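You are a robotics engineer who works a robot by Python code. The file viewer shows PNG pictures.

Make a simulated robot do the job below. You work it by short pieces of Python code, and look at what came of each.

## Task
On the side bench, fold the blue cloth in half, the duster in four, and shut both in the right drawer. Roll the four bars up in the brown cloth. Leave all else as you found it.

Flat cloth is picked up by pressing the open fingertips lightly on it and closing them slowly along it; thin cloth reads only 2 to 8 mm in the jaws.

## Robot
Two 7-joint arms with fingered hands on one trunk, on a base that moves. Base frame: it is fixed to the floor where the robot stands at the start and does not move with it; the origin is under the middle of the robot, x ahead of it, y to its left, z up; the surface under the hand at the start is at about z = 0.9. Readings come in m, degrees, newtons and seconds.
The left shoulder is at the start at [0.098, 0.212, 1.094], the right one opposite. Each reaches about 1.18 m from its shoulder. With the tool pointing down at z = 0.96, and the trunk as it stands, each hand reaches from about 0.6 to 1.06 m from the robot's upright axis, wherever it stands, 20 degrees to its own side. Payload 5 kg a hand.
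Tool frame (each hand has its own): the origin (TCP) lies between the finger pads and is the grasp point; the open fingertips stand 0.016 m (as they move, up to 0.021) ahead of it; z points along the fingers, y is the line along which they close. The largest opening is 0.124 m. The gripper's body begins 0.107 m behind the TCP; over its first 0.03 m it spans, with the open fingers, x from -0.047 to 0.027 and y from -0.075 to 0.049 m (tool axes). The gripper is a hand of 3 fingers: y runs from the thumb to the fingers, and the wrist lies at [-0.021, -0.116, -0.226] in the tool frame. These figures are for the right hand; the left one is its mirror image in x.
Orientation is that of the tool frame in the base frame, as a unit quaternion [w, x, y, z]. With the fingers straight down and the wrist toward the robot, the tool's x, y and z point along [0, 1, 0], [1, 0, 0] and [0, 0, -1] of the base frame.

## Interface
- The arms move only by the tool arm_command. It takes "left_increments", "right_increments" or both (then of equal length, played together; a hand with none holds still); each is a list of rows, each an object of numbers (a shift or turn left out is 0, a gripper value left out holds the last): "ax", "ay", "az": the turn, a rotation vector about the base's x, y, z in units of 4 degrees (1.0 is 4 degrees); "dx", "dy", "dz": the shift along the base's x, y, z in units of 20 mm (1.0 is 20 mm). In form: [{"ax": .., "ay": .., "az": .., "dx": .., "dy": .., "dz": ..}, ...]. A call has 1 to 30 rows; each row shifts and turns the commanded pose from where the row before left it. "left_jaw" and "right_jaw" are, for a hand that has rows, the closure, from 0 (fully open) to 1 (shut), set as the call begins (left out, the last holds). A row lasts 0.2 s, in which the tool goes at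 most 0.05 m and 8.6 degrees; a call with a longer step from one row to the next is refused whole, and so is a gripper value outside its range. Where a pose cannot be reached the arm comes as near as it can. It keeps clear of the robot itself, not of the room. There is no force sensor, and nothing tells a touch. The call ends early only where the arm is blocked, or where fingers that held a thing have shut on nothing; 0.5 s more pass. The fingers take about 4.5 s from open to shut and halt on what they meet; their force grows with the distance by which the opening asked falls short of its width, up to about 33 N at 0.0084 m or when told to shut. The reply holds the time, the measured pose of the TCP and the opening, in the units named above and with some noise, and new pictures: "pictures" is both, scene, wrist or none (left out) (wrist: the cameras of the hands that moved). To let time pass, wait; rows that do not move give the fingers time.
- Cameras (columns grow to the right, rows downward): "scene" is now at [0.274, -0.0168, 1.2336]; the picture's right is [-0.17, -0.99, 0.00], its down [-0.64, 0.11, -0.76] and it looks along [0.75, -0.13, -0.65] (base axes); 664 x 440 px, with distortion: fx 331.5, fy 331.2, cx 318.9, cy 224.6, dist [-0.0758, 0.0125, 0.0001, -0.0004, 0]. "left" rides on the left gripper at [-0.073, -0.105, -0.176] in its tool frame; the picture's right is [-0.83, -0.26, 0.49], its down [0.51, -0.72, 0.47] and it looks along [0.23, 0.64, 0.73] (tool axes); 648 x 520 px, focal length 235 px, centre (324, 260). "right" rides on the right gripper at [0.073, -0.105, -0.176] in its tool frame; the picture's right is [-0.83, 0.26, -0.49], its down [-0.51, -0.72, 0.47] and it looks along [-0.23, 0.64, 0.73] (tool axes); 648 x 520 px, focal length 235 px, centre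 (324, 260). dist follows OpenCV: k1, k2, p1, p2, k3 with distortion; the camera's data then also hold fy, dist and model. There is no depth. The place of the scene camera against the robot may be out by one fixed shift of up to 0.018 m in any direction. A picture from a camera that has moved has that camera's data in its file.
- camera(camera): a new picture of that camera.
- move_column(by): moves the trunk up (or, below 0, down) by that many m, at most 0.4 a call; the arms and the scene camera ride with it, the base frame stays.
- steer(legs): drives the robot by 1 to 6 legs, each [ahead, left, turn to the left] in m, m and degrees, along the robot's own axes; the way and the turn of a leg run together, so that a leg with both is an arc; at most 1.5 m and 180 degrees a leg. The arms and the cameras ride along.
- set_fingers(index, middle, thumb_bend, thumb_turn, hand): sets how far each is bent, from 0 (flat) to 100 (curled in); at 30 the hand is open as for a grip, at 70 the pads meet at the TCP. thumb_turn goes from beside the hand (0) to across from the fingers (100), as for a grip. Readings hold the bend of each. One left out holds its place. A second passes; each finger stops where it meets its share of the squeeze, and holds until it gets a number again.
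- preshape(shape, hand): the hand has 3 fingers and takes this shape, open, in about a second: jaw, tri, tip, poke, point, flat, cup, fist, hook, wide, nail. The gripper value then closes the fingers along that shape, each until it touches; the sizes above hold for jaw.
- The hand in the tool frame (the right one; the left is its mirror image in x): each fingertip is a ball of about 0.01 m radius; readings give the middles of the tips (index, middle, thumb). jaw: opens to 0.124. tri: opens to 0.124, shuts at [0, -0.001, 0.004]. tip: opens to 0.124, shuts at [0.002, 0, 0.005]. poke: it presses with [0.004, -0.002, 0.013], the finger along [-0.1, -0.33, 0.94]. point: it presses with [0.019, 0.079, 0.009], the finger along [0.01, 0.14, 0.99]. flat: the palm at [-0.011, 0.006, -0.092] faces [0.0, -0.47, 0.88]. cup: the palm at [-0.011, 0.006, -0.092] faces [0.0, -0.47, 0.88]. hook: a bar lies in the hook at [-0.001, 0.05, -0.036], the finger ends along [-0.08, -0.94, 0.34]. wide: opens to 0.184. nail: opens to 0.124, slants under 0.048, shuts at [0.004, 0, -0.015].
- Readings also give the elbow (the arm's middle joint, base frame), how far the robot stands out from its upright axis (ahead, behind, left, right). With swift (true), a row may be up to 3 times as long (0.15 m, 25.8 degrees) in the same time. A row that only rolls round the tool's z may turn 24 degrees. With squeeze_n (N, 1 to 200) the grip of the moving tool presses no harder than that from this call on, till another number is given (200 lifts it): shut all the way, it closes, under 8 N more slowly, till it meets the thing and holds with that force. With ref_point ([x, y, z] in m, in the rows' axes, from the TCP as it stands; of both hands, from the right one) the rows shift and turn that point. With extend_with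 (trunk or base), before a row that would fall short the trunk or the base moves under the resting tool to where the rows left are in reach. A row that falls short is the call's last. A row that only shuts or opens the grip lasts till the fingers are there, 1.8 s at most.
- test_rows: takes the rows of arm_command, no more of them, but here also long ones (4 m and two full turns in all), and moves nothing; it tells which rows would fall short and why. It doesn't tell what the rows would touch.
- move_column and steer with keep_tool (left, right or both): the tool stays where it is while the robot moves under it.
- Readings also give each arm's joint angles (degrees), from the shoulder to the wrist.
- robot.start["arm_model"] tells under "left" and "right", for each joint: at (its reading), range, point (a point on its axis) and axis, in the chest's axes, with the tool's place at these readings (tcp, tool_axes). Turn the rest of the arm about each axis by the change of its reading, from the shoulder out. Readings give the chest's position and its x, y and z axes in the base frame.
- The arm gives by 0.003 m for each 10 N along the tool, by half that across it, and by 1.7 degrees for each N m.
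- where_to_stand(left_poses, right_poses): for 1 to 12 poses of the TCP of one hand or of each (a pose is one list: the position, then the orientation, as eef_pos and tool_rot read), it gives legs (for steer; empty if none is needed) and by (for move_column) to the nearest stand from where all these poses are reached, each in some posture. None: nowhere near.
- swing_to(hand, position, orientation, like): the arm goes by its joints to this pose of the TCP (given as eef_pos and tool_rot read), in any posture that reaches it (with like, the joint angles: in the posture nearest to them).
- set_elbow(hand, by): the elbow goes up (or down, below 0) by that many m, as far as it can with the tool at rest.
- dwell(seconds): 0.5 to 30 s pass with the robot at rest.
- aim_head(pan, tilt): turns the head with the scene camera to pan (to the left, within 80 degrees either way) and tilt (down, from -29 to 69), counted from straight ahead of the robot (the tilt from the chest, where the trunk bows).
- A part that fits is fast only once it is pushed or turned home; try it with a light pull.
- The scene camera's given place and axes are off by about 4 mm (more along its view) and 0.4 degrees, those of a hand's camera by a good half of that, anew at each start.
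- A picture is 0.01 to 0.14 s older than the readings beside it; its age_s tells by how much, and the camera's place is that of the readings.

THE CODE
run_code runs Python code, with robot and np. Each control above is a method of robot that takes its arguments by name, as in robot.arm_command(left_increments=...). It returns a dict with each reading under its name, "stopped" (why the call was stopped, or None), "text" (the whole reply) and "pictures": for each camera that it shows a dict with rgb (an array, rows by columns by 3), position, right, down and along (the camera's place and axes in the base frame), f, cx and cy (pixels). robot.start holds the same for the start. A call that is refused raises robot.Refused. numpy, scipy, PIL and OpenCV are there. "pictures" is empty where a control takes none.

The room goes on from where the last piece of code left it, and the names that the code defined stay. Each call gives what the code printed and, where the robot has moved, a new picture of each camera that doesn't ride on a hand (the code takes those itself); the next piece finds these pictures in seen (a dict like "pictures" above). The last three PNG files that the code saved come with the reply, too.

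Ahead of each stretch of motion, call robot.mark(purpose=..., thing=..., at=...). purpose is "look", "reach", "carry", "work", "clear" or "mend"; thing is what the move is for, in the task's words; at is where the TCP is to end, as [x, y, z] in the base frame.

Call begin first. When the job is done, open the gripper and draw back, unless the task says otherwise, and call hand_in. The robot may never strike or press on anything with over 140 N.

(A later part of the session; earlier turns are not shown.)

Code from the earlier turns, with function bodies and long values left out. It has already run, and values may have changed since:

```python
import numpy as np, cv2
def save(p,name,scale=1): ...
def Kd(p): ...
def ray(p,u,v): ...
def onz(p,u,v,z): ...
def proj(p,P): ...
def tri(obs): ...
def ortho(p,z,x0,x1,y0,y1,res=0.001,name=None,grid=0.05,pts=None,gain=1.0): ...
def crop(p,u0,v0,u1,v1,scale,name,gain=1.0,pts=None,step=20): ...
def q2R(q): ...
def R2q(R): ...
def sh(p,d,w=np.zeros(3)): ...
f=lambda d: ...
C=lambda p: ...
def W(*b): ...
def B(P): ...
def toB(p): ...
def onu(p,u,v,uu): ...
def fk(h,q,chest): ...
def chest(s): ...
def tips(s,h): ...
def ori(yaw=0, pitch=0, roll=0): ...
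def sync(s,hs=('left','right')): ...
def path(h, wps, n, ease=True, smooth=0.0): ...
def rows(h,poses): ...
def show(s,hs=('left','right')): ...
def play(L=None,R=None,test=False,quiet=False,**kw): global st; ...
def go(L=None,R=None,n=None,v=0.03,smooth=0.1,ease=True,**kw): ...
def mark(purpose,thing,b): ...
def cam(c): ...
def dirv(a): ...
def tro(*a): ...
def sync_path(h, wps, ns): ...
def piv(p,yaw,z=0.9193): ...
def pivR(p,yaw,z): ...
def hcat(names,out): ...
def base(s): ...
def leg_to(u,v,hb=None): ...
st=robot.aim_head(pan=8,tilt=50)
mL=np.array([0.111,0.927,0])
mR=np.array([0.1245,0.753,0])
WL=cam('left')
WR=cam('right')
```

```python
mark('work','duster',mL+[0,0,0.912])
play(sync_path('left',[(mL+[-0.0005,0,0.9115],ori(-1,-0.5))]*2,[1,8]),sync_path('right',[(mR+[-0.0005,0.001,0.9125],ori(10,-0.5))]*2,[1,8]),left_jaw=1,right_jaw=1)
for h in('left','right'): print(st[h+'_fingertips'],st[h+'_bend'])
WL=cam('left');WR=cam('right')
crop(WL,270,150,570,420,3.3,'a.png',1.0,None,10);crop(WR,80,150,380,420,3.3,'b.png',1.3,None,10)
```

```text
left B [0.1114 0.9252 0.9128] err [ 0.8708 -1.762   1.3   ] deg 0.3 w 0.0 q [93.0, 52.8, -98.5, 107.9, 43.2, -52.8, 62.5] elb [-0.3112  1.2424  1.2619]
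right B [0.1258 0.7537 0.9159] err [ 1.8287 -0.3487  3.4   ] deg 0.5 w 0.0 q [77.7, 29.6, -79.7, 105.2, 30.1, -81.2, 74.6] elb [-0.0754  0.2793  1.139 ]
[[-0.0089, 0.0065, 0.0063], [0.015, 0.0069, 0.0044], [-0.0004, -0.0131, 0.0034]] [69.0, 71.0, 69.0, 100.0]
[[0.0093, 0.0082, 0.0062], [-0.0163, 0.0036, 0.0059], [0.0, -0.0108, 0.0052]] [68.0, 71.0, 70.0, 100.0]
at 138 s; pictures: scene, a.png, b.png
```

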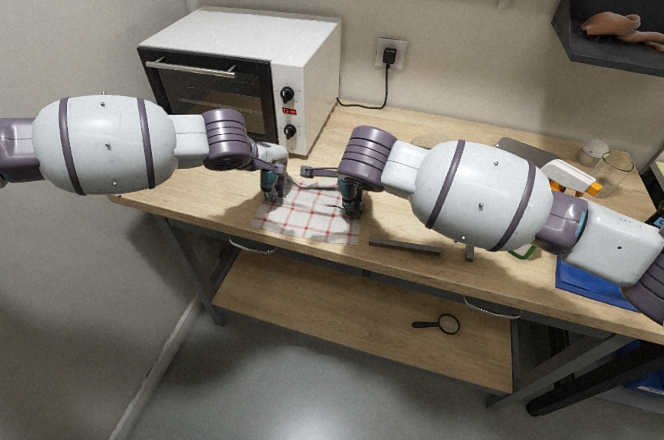

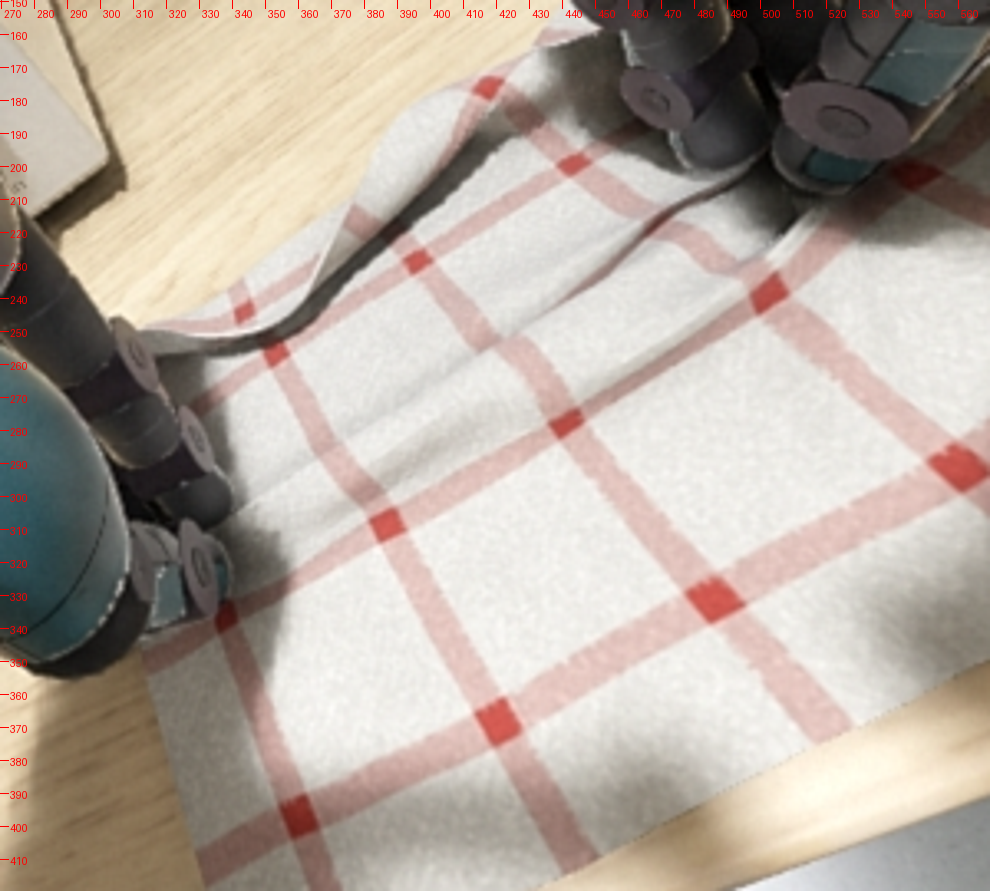

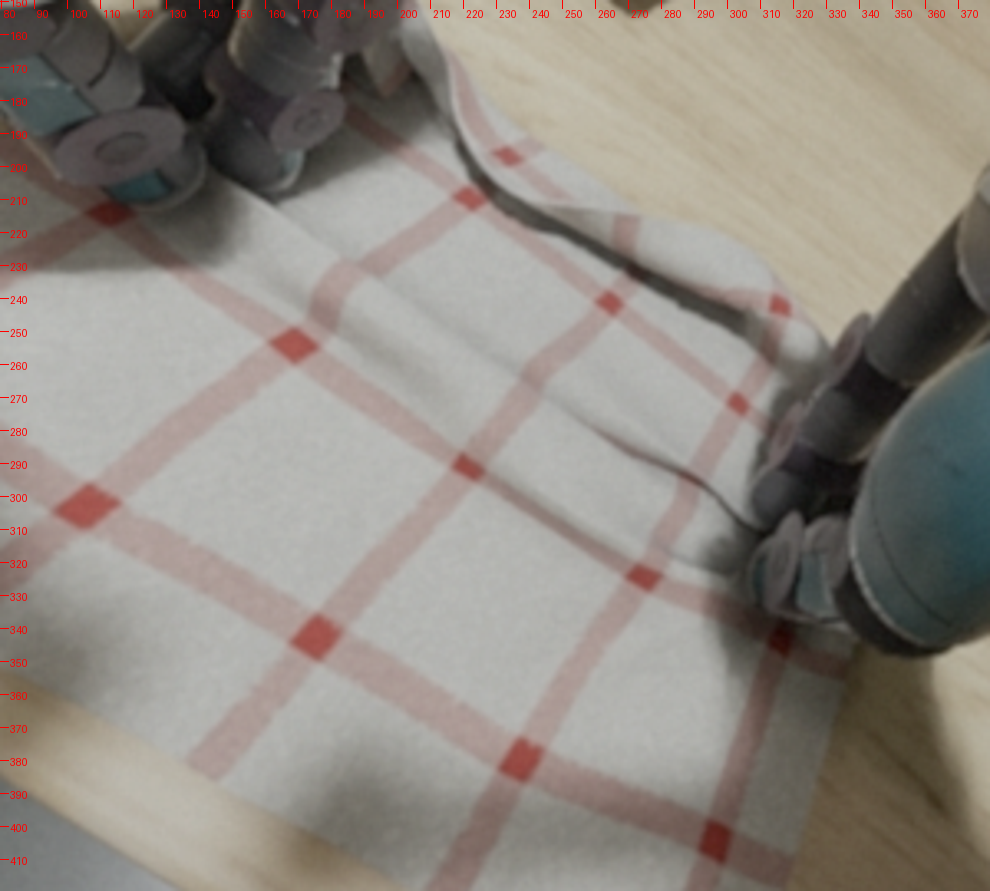

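```python
mark('work','duster',(0.03,0.928,1.065))
go(L=[((0.108,0.927,0.98),None),((0.09,0.928,1.04),ori(-4,0)),((0.03,0.928,1.068),ori(-5,0))],R=[((0.12,0.754,0.98),None),((0.095,0.754,1.04),ori(7,0)),((0.03,0.754,1.068),ori(6,0))],n=14)
WL=cam('left');WR=cam('right');S=cam('scene')
crop(WL,290,150,560,420,3.6,'a.png',1.0,None,10);crop(WR,100,150,370,420,3.6,'b.png',1.3,None,10);crop(S,220,160,390,270,6,'c.png',1.0,None,10)
```

```text
left B [0.0313 0.9271 1.0678] err [ 1.3373 -0.8549 -0.2   ] deg 0.1 w 0.0 q [104.3, 63.4, -94.1, 124.7, 56.2, -62.4, 55.7] elb [-0.3808  1.2834  1.3277]
right B [0.0314 0.7526 1.0679] err [ 1.3834 -1.3812 -0.1   ] deg 0.3 w 0.0 q [84.8, 28.7, -73.6, 122.4, 39.1, -102.9, 83.2] elb [-0.0506  0.2886  1.1899]
at 142 s; pictures: scene, a.png, b.png, c.png
```

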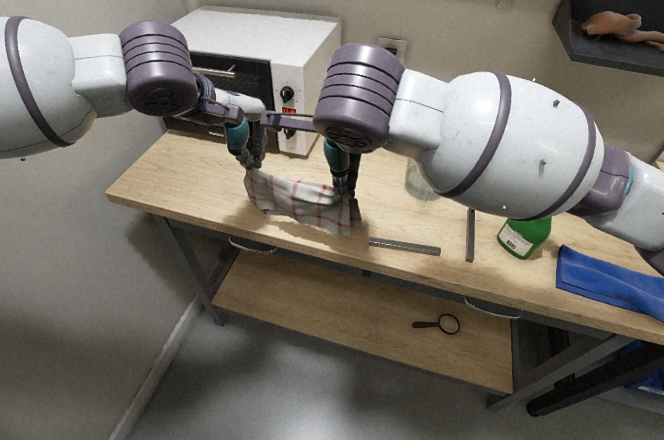

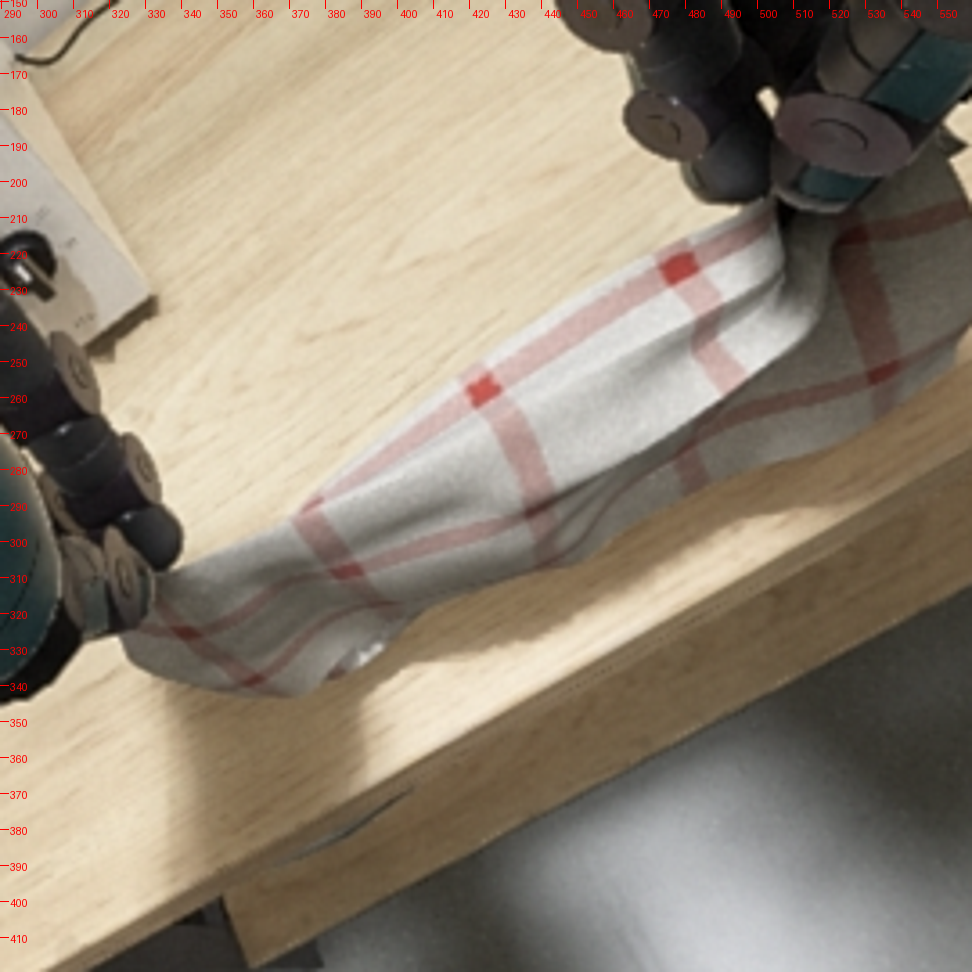

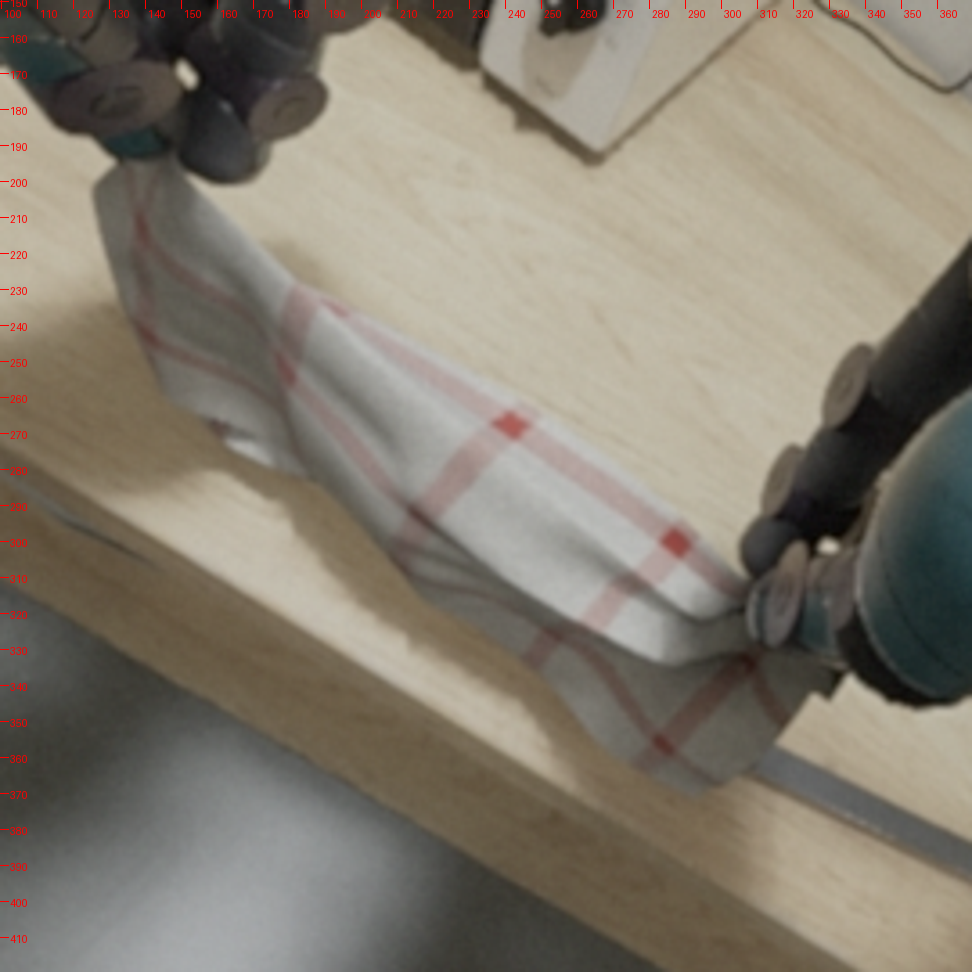

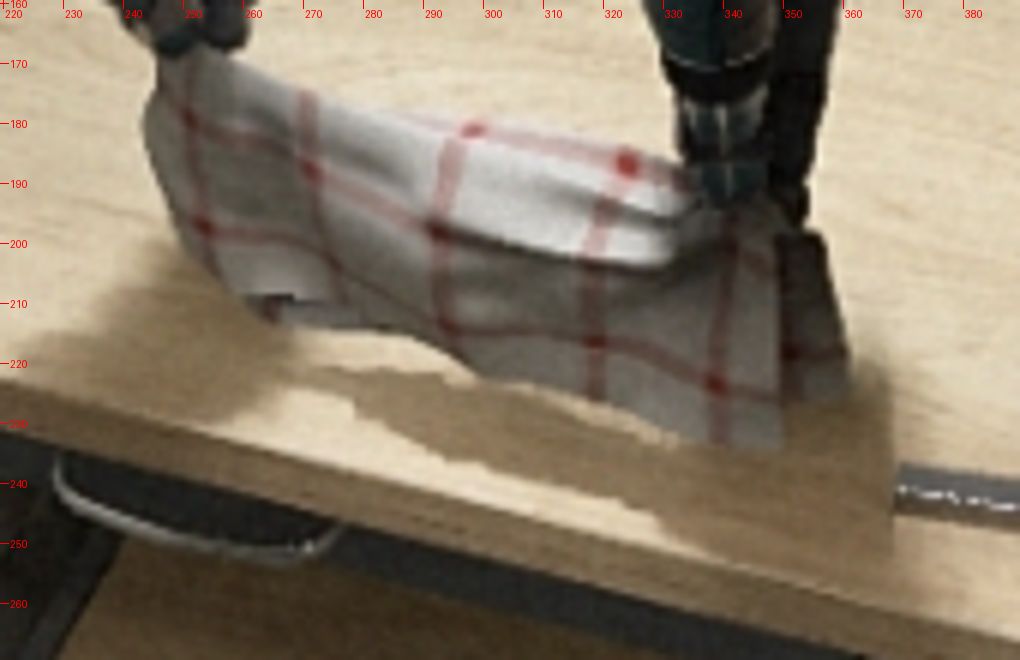

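```python
mark('work','duster',(0.07,0.93,0.926))
Lw=[((0.12,0.930,1.062),ori(-5,18)),((0.185,0.931,1.045),ori(-5,30)),((0.178,0.931,1.022),ori(-5,32)),((0.128,0.931,0.972),ori(-5,35)),((0.068,0.931,0.926),ori(-5,35))]
Rw=[((0.12,0.753,1.062),ori(5,18)),((0.185,0.752,1.045),ori(5,30)),((0.178,0.752,1.022),ori(5,32)),((0.128,0.752,0.972),ori(5,35)),((0.068,0.752,0.927),ori(5,35))]
ns=[5,5,3,5,6]
r=play(sync_path('left',Lw,ns),sync_path('right',Rw,ns),test=True)
if 'every row' in r['text']:
    play(sync_path('left',Lw,ns),sync_path('right',Rw,ns))
    WL=cam('left');WR=cam('right');S=cam('scene')
    crop(WL,270,130,580,400,3.4,'a.png',1.0,None,10);crop(WR,70,130,380,400,3.4,'b.png',1.3,None,10);crop(S,220,160,390,270,6,'c.png',1.0,None,10)
```

```text
every row is in reach
left fingertips at the last pose, as now bent (base frame): [[0.672, 0.456, 0.925], [0.675, 0.481, 0.925], [0.667, 0.47, 0.924]]
right fingertips at the last pose, as now bent (base frame): [[0.644, 0.301, 0.925], [0.64, 0.277, 0.923], [0.633, 0.292, 0.919]]
left B [0.0679 0.9301 0.9253] err [-0.1392 -0.9358 -0.7   ] deg 0.2 w 0.0 q [67.7, 64.2, -86.3, 120.8, -22.1, -44.0, 96.3] elb [-0.4368  1.278   1.192 ]
right B [0.0681 0.7512 0.926 ] err [ 0.1295 -0.7853 -1.    ] deg 0.0 w 0.0 q [72.5, 29.7, -95.0, 118.5, -17.3, -94.2, 95.9] elb [-0.1002  0.2744  1.098 ]
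at 147 s; pictures: scene, a.png, b.png, c.png
```

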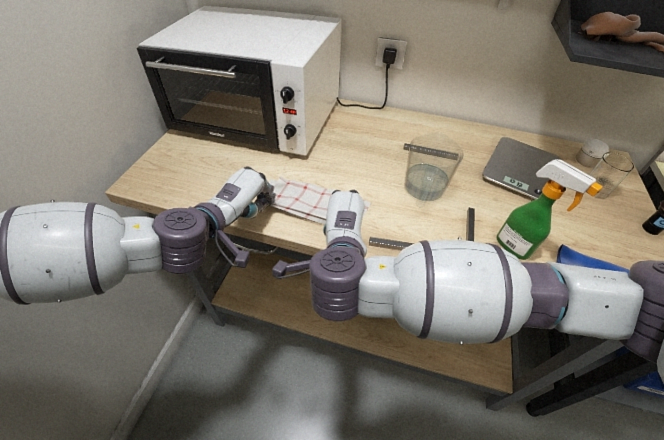

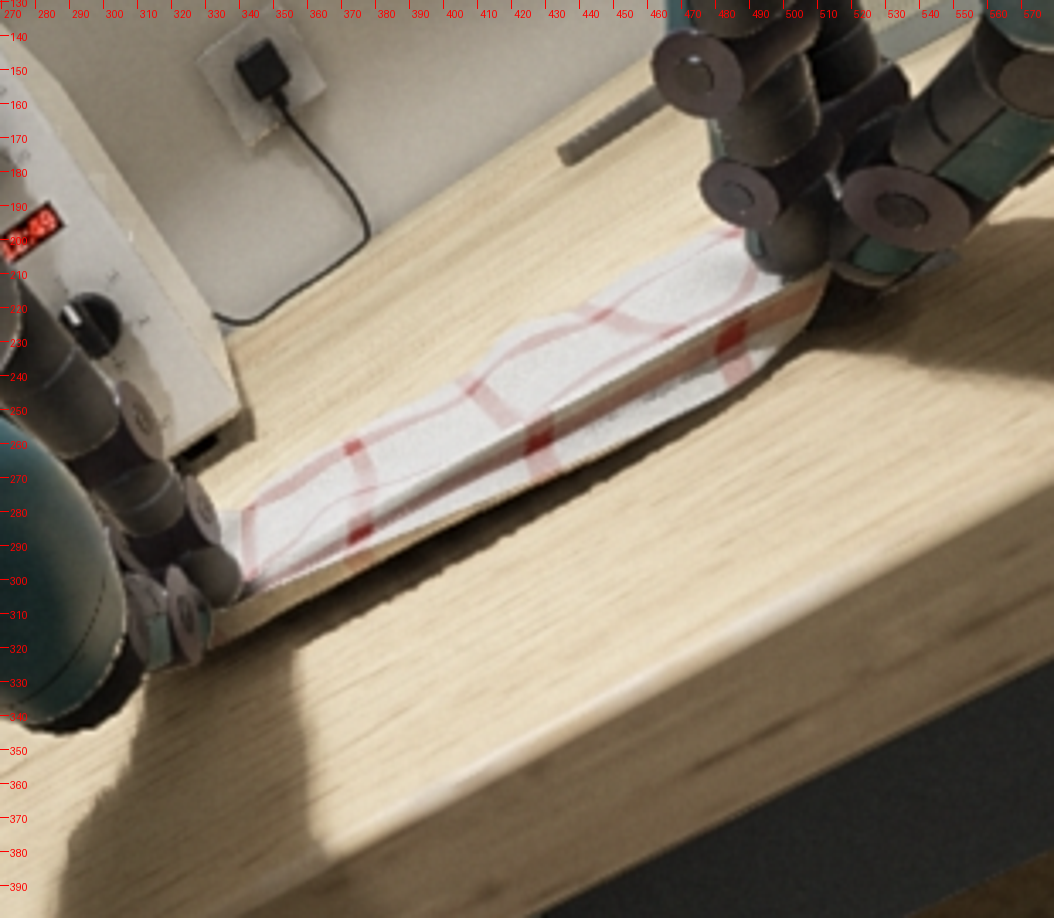

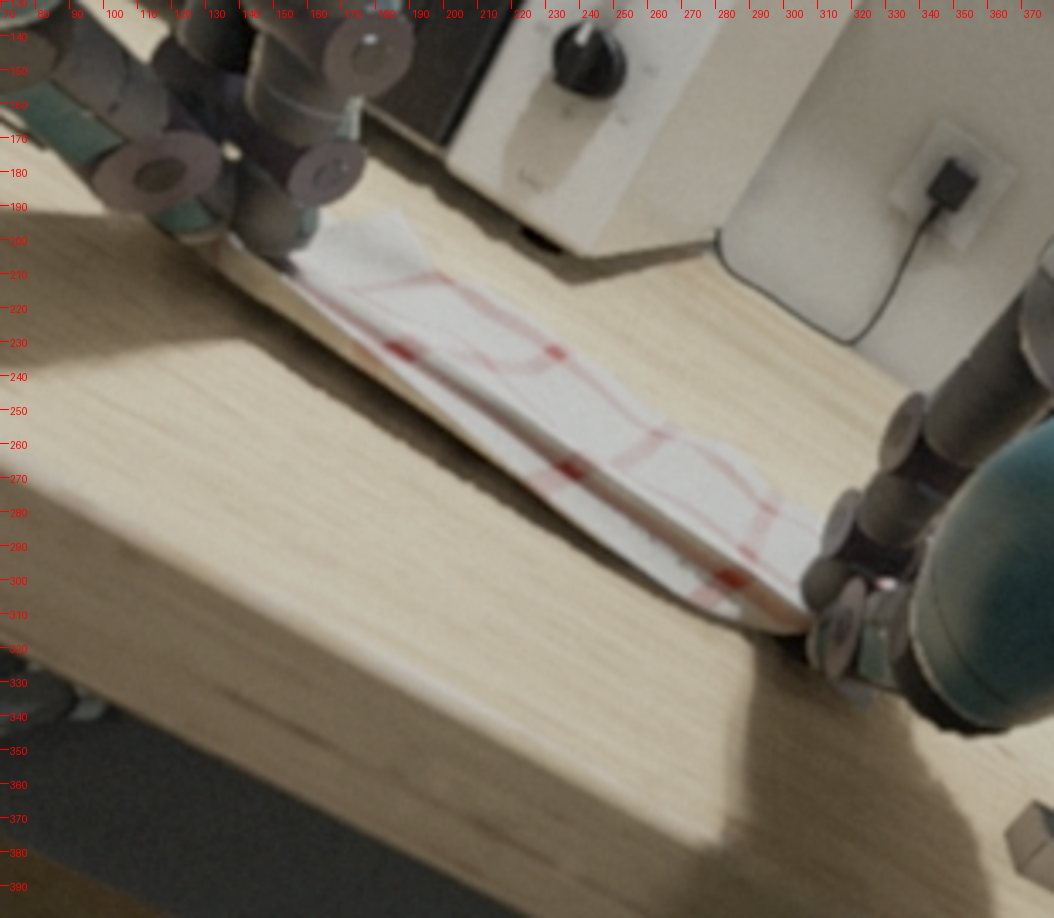

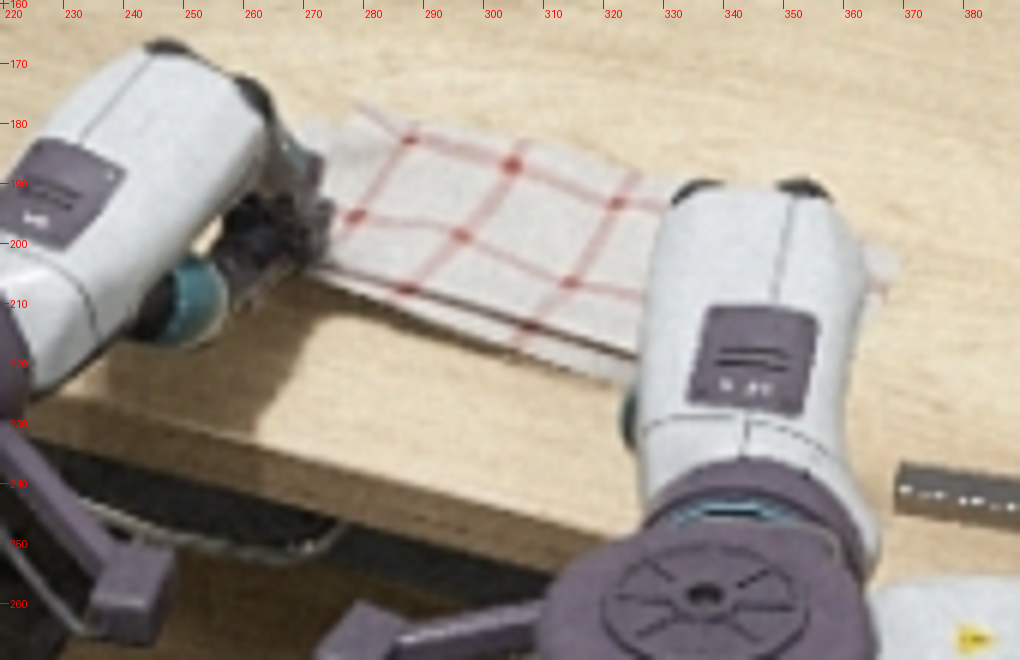

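```python
mark('clear','duster',(0.03,0.96,1.0))
go(L=[((0.05,0.931,0.937),None)],R=[((0.05,0.752,0.938),None)],n=7,left_jaw=0.66,right_jaw=0.66,quiet=True)
Lw=[((0.04,0.935,0.985),ori(-5,25)),((0.06,1.0,1.06),ori(-25,10))]
Rw=[((0.04,0.752,0.985),ori(10,25)),((0.11,0.80,0.99),ori(85,0))]
r=go(L=Lw,R=Rw+[((0.125,0.84,0.94),ori(90,0)),((0.125,0.84,0.915),ori(90,0))],n=24,test=True)
if 'every row' in r['text']:
    mark('reach','duster',(0.11,0.80,0.99))
    go(L=Lw,R=Rw,n=18,right_jaw=0.55)
    WL=cam('left');WR=cam('right');S=cam('scene')
    ortho(WL,0.904,0.0,0.26,0.68,1.0,0.0004,'a.png',gain=1.0,grid=0.02)
    ortho(WR,0.904,0.0,0.26,0.68,1.0,0.0004,'b.png',gain=1.3,grid=0.02)
```

```text
every row is in reach
left fingertips at the last pose, as now bent (base frame): [[0.692, 0.513, 1.06], [0.705, 0.533, 1.06], [0.645, 0.555, 1.05]]
right fingertips at the last pose, as now bent (base frame): [[0.704, 0.4, 0.91], [0.727, 0.396, 0.909], [0.702, 0.336, 0.911]]
left B [0.0604 0.9989 1.0588] err [ 0.4037 -1.1171 -1.2   ] deg 0.2 w 0.0407 q [105.4, 71.7, -99.3, 115.6, 72.8, -35.1, 17.4] elb [-0.4475  1.3048  1.3301]
right B [0.1104 0.7993 0.9884] err [ 0.4129 -0.6774 -1.6   ] deg 0.1 w 0.0526 q [102.4, 30.8, -100.2, 94.9, 95.8, -42.2, -16.1] elb [-0.0314  0.2766  1.306 ]
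at 154 s; pictures: scene, a.png, b.png
```

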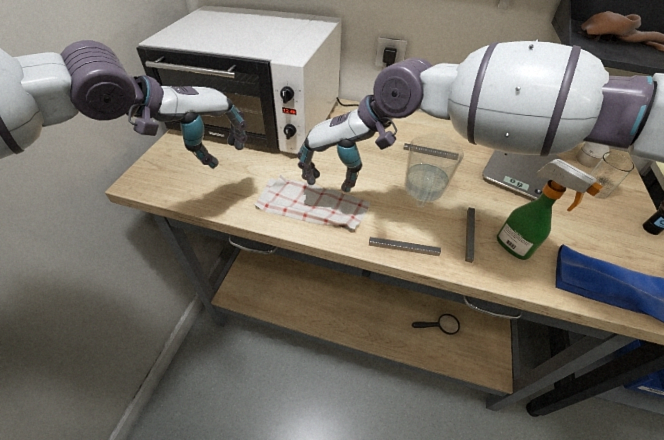

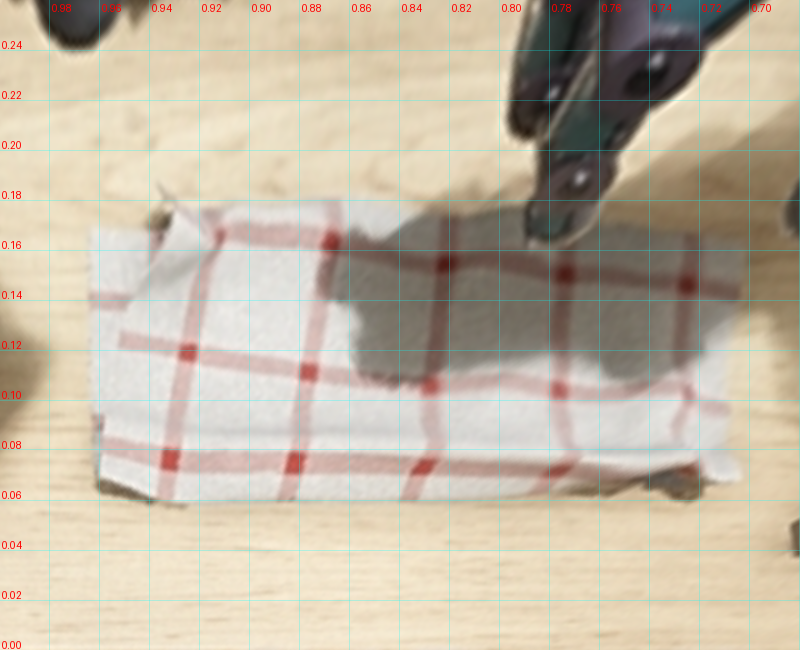

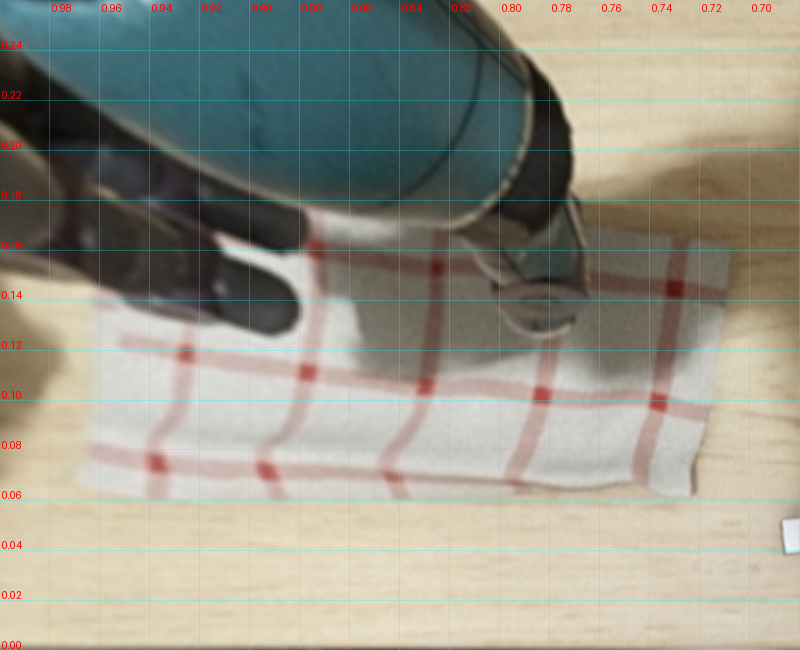

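```python
print(proj(WL,np.array([[0.17,0.95,0.905],[0.06,0.96,0.905],[0.06,0.71,0.905],[0.17,0.71,0.905]])),proj(WR,np.array([[0.17,0.95,0.905],[0.06,0.96,0.905],[0.06,0.71,0.905],[0.17,0.71,0.905]])))
crop(WL,330,190,510,370,6,'a.png',0.8,None,10);crop(WR,190,190,370,440,4.5,'b.png',1.0,None,10);crop(S,245,165,380,240,9,'c.png',0.8,None,10)
```

```text
[[358.3295 295.6412]
 [404.9304 340.7068]
 [516.535  208.3246]
 [446.595  197.2158]] [[347.8246 257.219 ]
 [289.2791 220.1496]
 [208.8595 410.3412]
 [317.9788 438.7645]]
at 154 s; pictures: a.png, b.png, c.png
```

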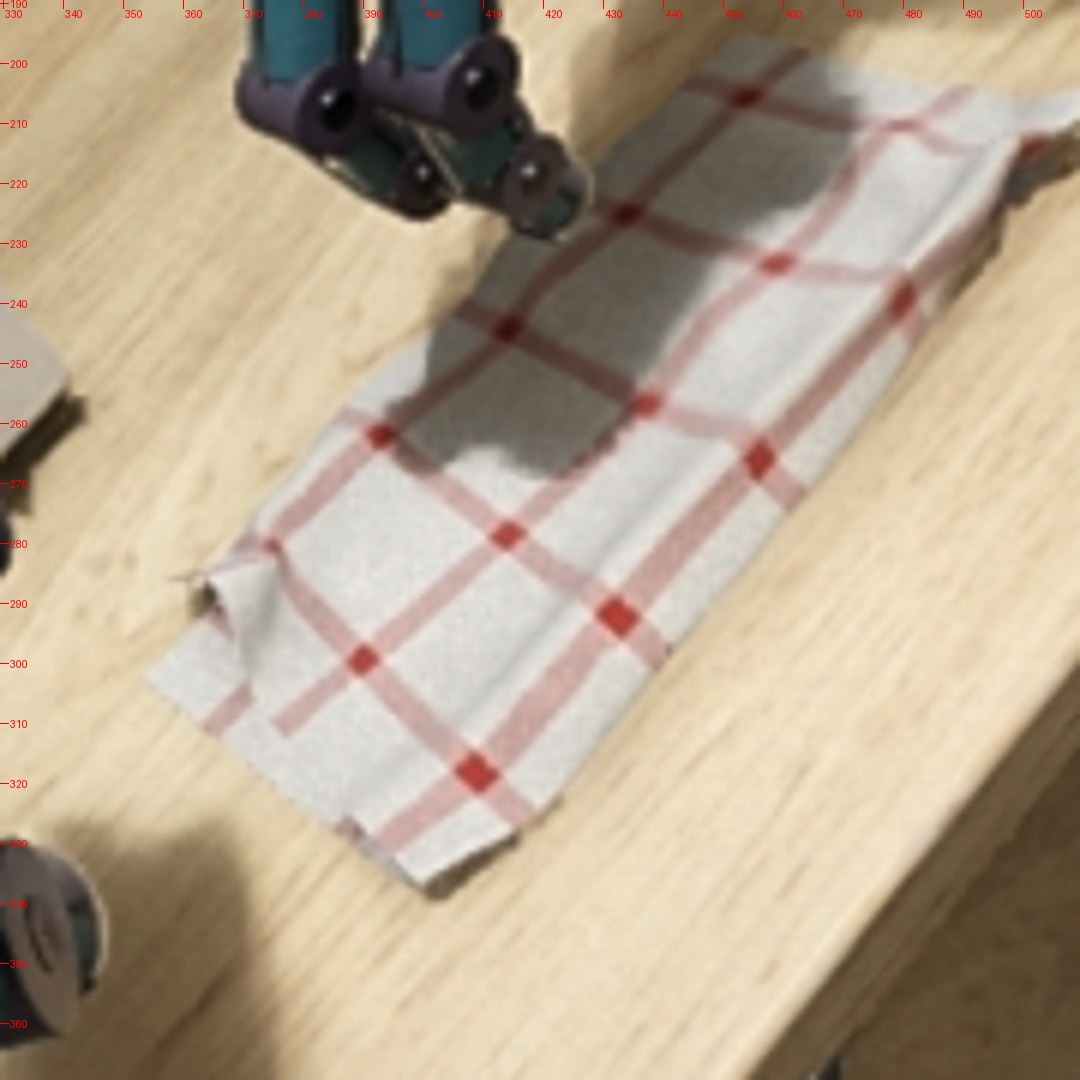

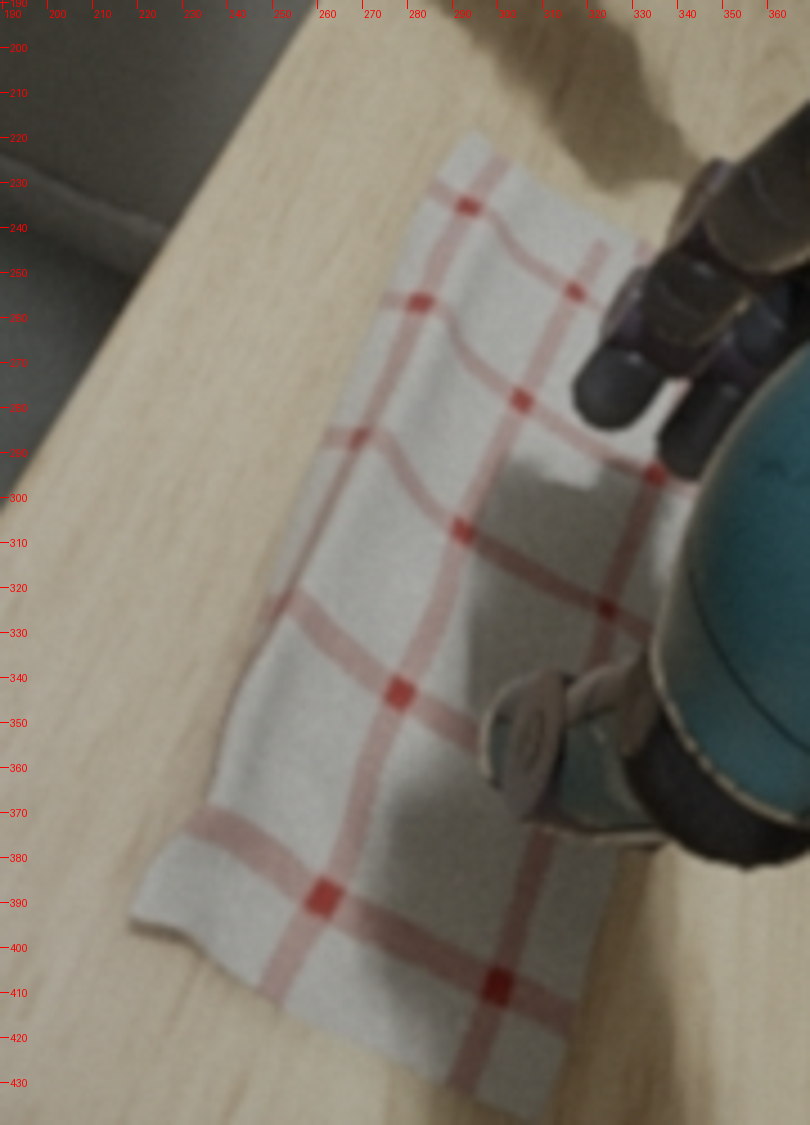

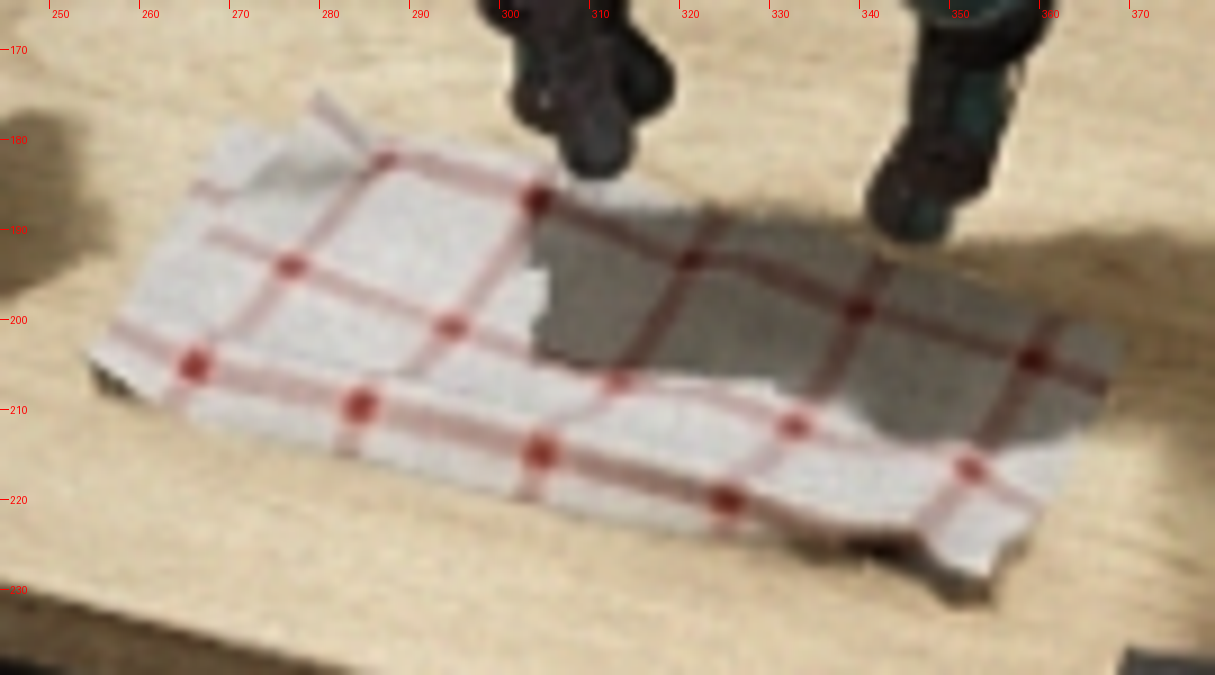

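```python
qR=np.array([0.115,0.839,0])
mark('reach','duster',qR+[0,0,0.915])
go(R=[(qR+[0,0,0.95],ori(87,-0.5)),(qR+[0,0.001,0.915],None)],n=7)
print(st['right_fingertips'],B(tips(st,'right')))
WL=cam('left');WR=cam('right')
ortho(WR,0.904,0.0,0.26,0.68,1.0,0.0004,'b.png',gain=1.3,grid=0.02)
```

```text
right B [0.1159 0.8398 0.9144] err [ 0.8536 -0.2075 -0.6   ] deg 0.1 w 0.0526 q [96.8, 24.4, -101.2, 86.6, 95.2, -39.6, -20.8] elb [-0.0251  0.3285  1.2622]
[[0.0083, 0.037, 0.0048], [-0.0148, 0.0367, 0.0054], [-0.0007, -0.038, 0.0035]] [[0.1095 0.8771 0.9093]
 [0.1326 0.8756 0.9087]
 [0.1145 0.8018 0.9112]]
at 156 s; pictures: scene, b.png
```

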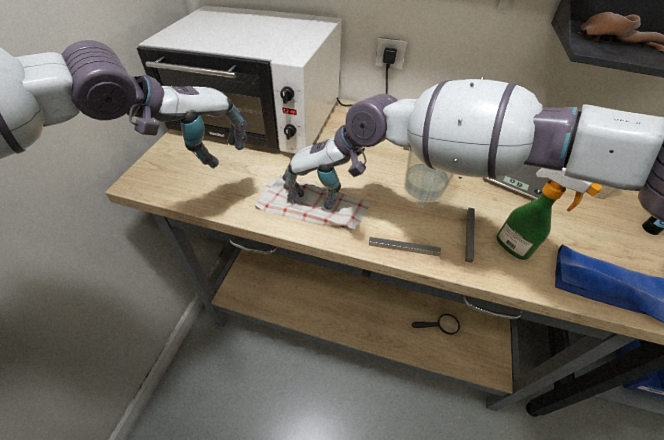

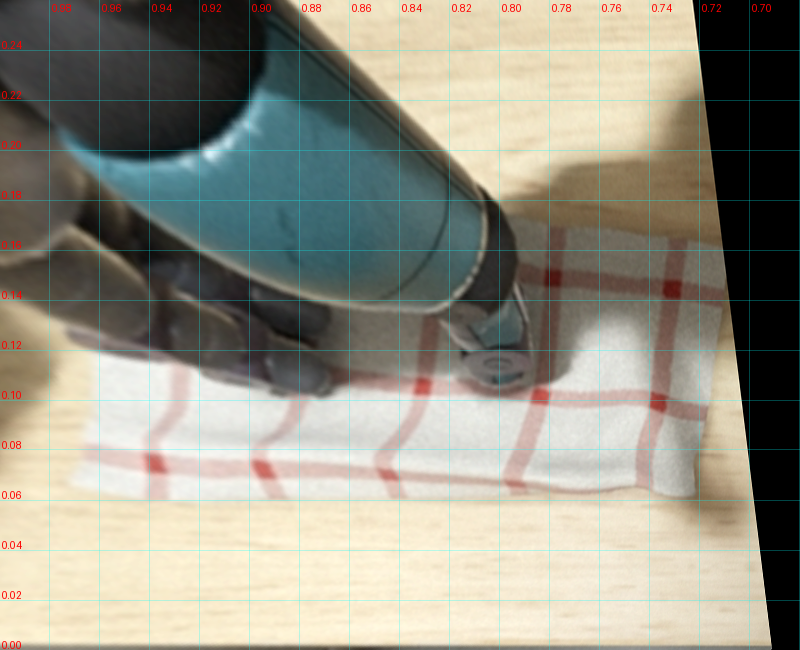

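```python
go(R=[(qR+[0,0.001,0.9122],ori(87,0.4))],n=2)
if st['right_eef_pos'][2]-0.9122<0.0004:
    go(R=[(qR+[0,0.001,0.910],None)],n=2)
mark('work','duster',qR+[0,0,0.912])
go(R=[(None,None)],n=11,right_jaw=1)
print(st['right_fingertips'],st['right_bend'])
WL=cam('left');WR=cam('right');S=cam('scene')
crop(WL,330,170,510,370,5.4,'a.png',0.8,None,10);crop(WR,150,170,370,440,4,'b.png',1.0,None,10);crop(S,245,165,380,240,9,'c.png',0.8,None,10)
```

```text
right B [0.1154 0.8394 0.9138] err [ 0.4105 -0.5866  1.6   ] deg 0.5 w 0.0561 q [96.4, 24.5, -101.0, 86.5, 95.4, -39.5, -21.3] elb [-0.0246  0.3265  1.259 ]
right B [0.1162 0.8392 0.9136] err [ 1.1506 -0.7659  1.4   ] deg 0.3 w 0.0 q [96.4, 24.8, -100.9, 86.9, 95.0, -38.9, -21.2] elb [-0.0254  0.3244  1.259 ]
[[0.0079, 0.0035, 0.0049], [-0.0109, 0.0029, 0.0036], [0.0003, -0.0165, 0.0025]] [71.0, 71.0, 66.0, 100.0]
at 162 s; pictures: scene, a.png, b.png, c.png
```

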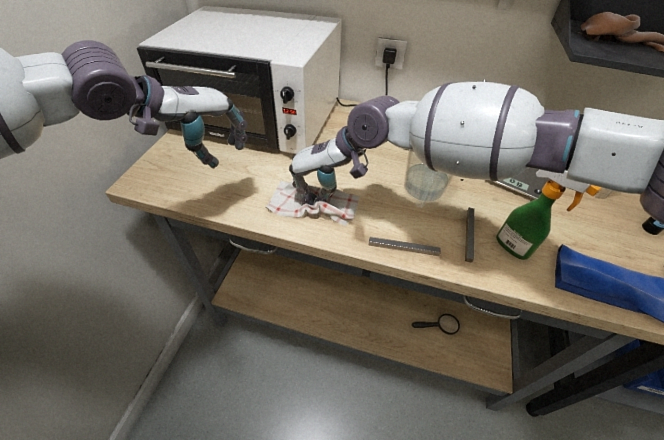

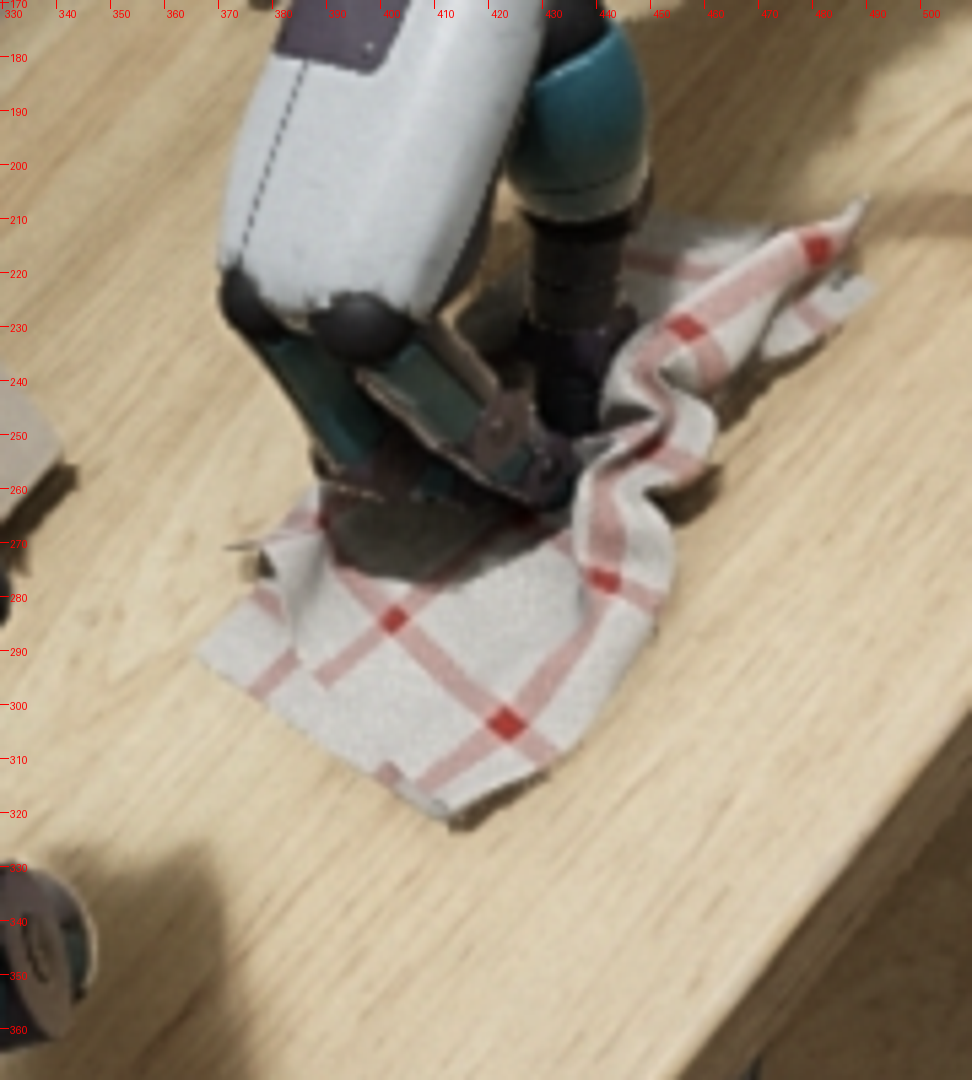

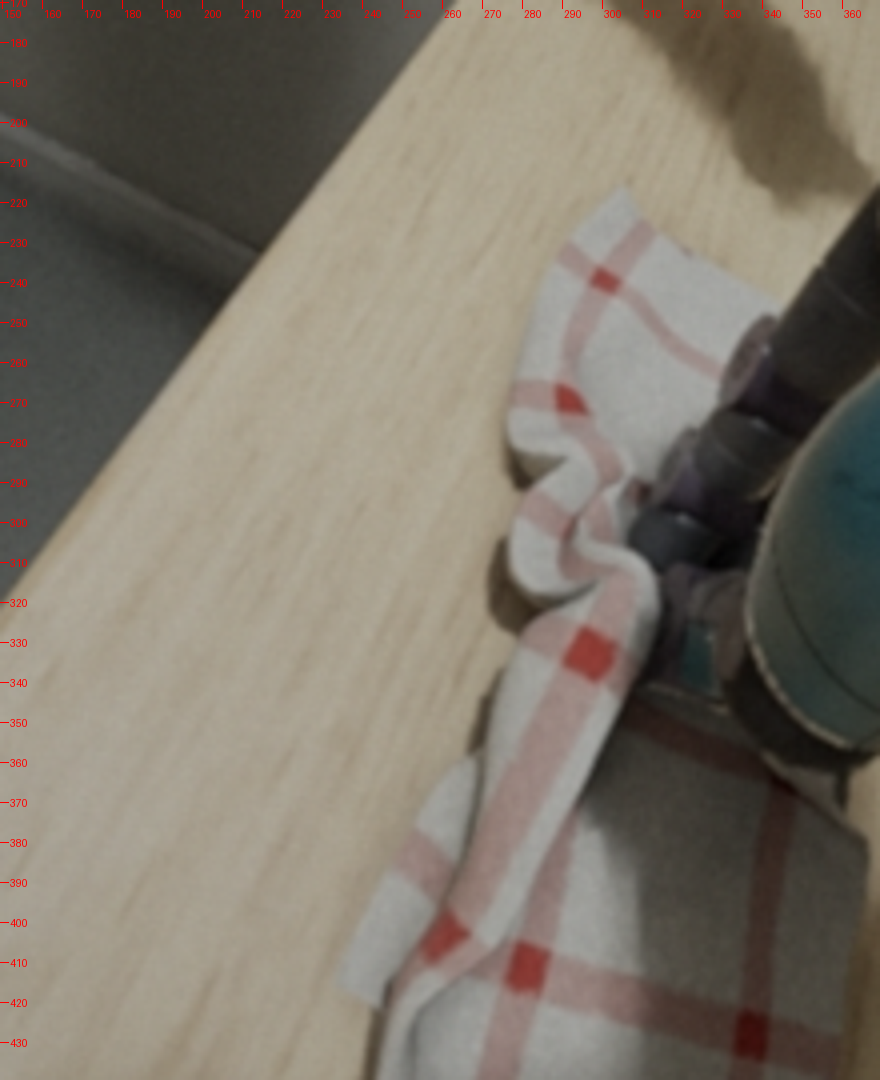

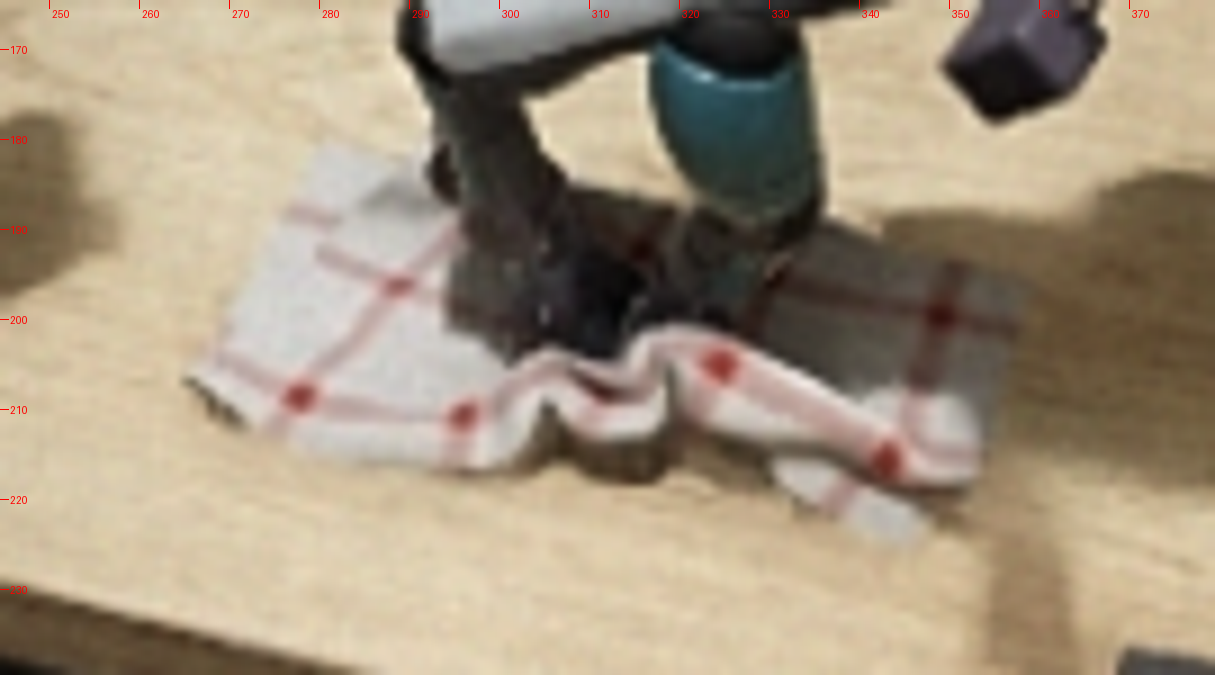

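```python
mark('work','duster',(0.115,0.839,1.06))
go(R=[(qR+[0,0,0.98],ori(87,0)),((0.125,0.839,1.06),ori(75,0))],n=10)
print(st['right_fingertips'],st['right_bend'])
WL=cam('left');WR=cam('right');S=cam('scene')
crop(WL,330,100,510,340,4.5,'a.png',1.0,None,10);crop(WR,200,220,380,440,4.5,'b.png',1.3,None,10);crop(S,255,130,370,230,9,'c.png',1.0,None,10)
```

```text
right B [0.1257 0.8386 1.0595] err [ 0.6871 -0.3875 -0.5   ] deg 0.1 w 0.0 q [108.9, 27.2, -100.2, 94.6, 90.7, -43.9, 1.9] elb [-0.0223  0.3056  1.353 ]
[[0.0079, 0.0035, 0.0049], [-0.0109, 0.0029, 0.0036], [0.0003, -0.0165, 0.0025]] [71.0, 71.0, 66.0, 100.0]
at 164 s; pictures: scene, a.png, b.png, c.png
```

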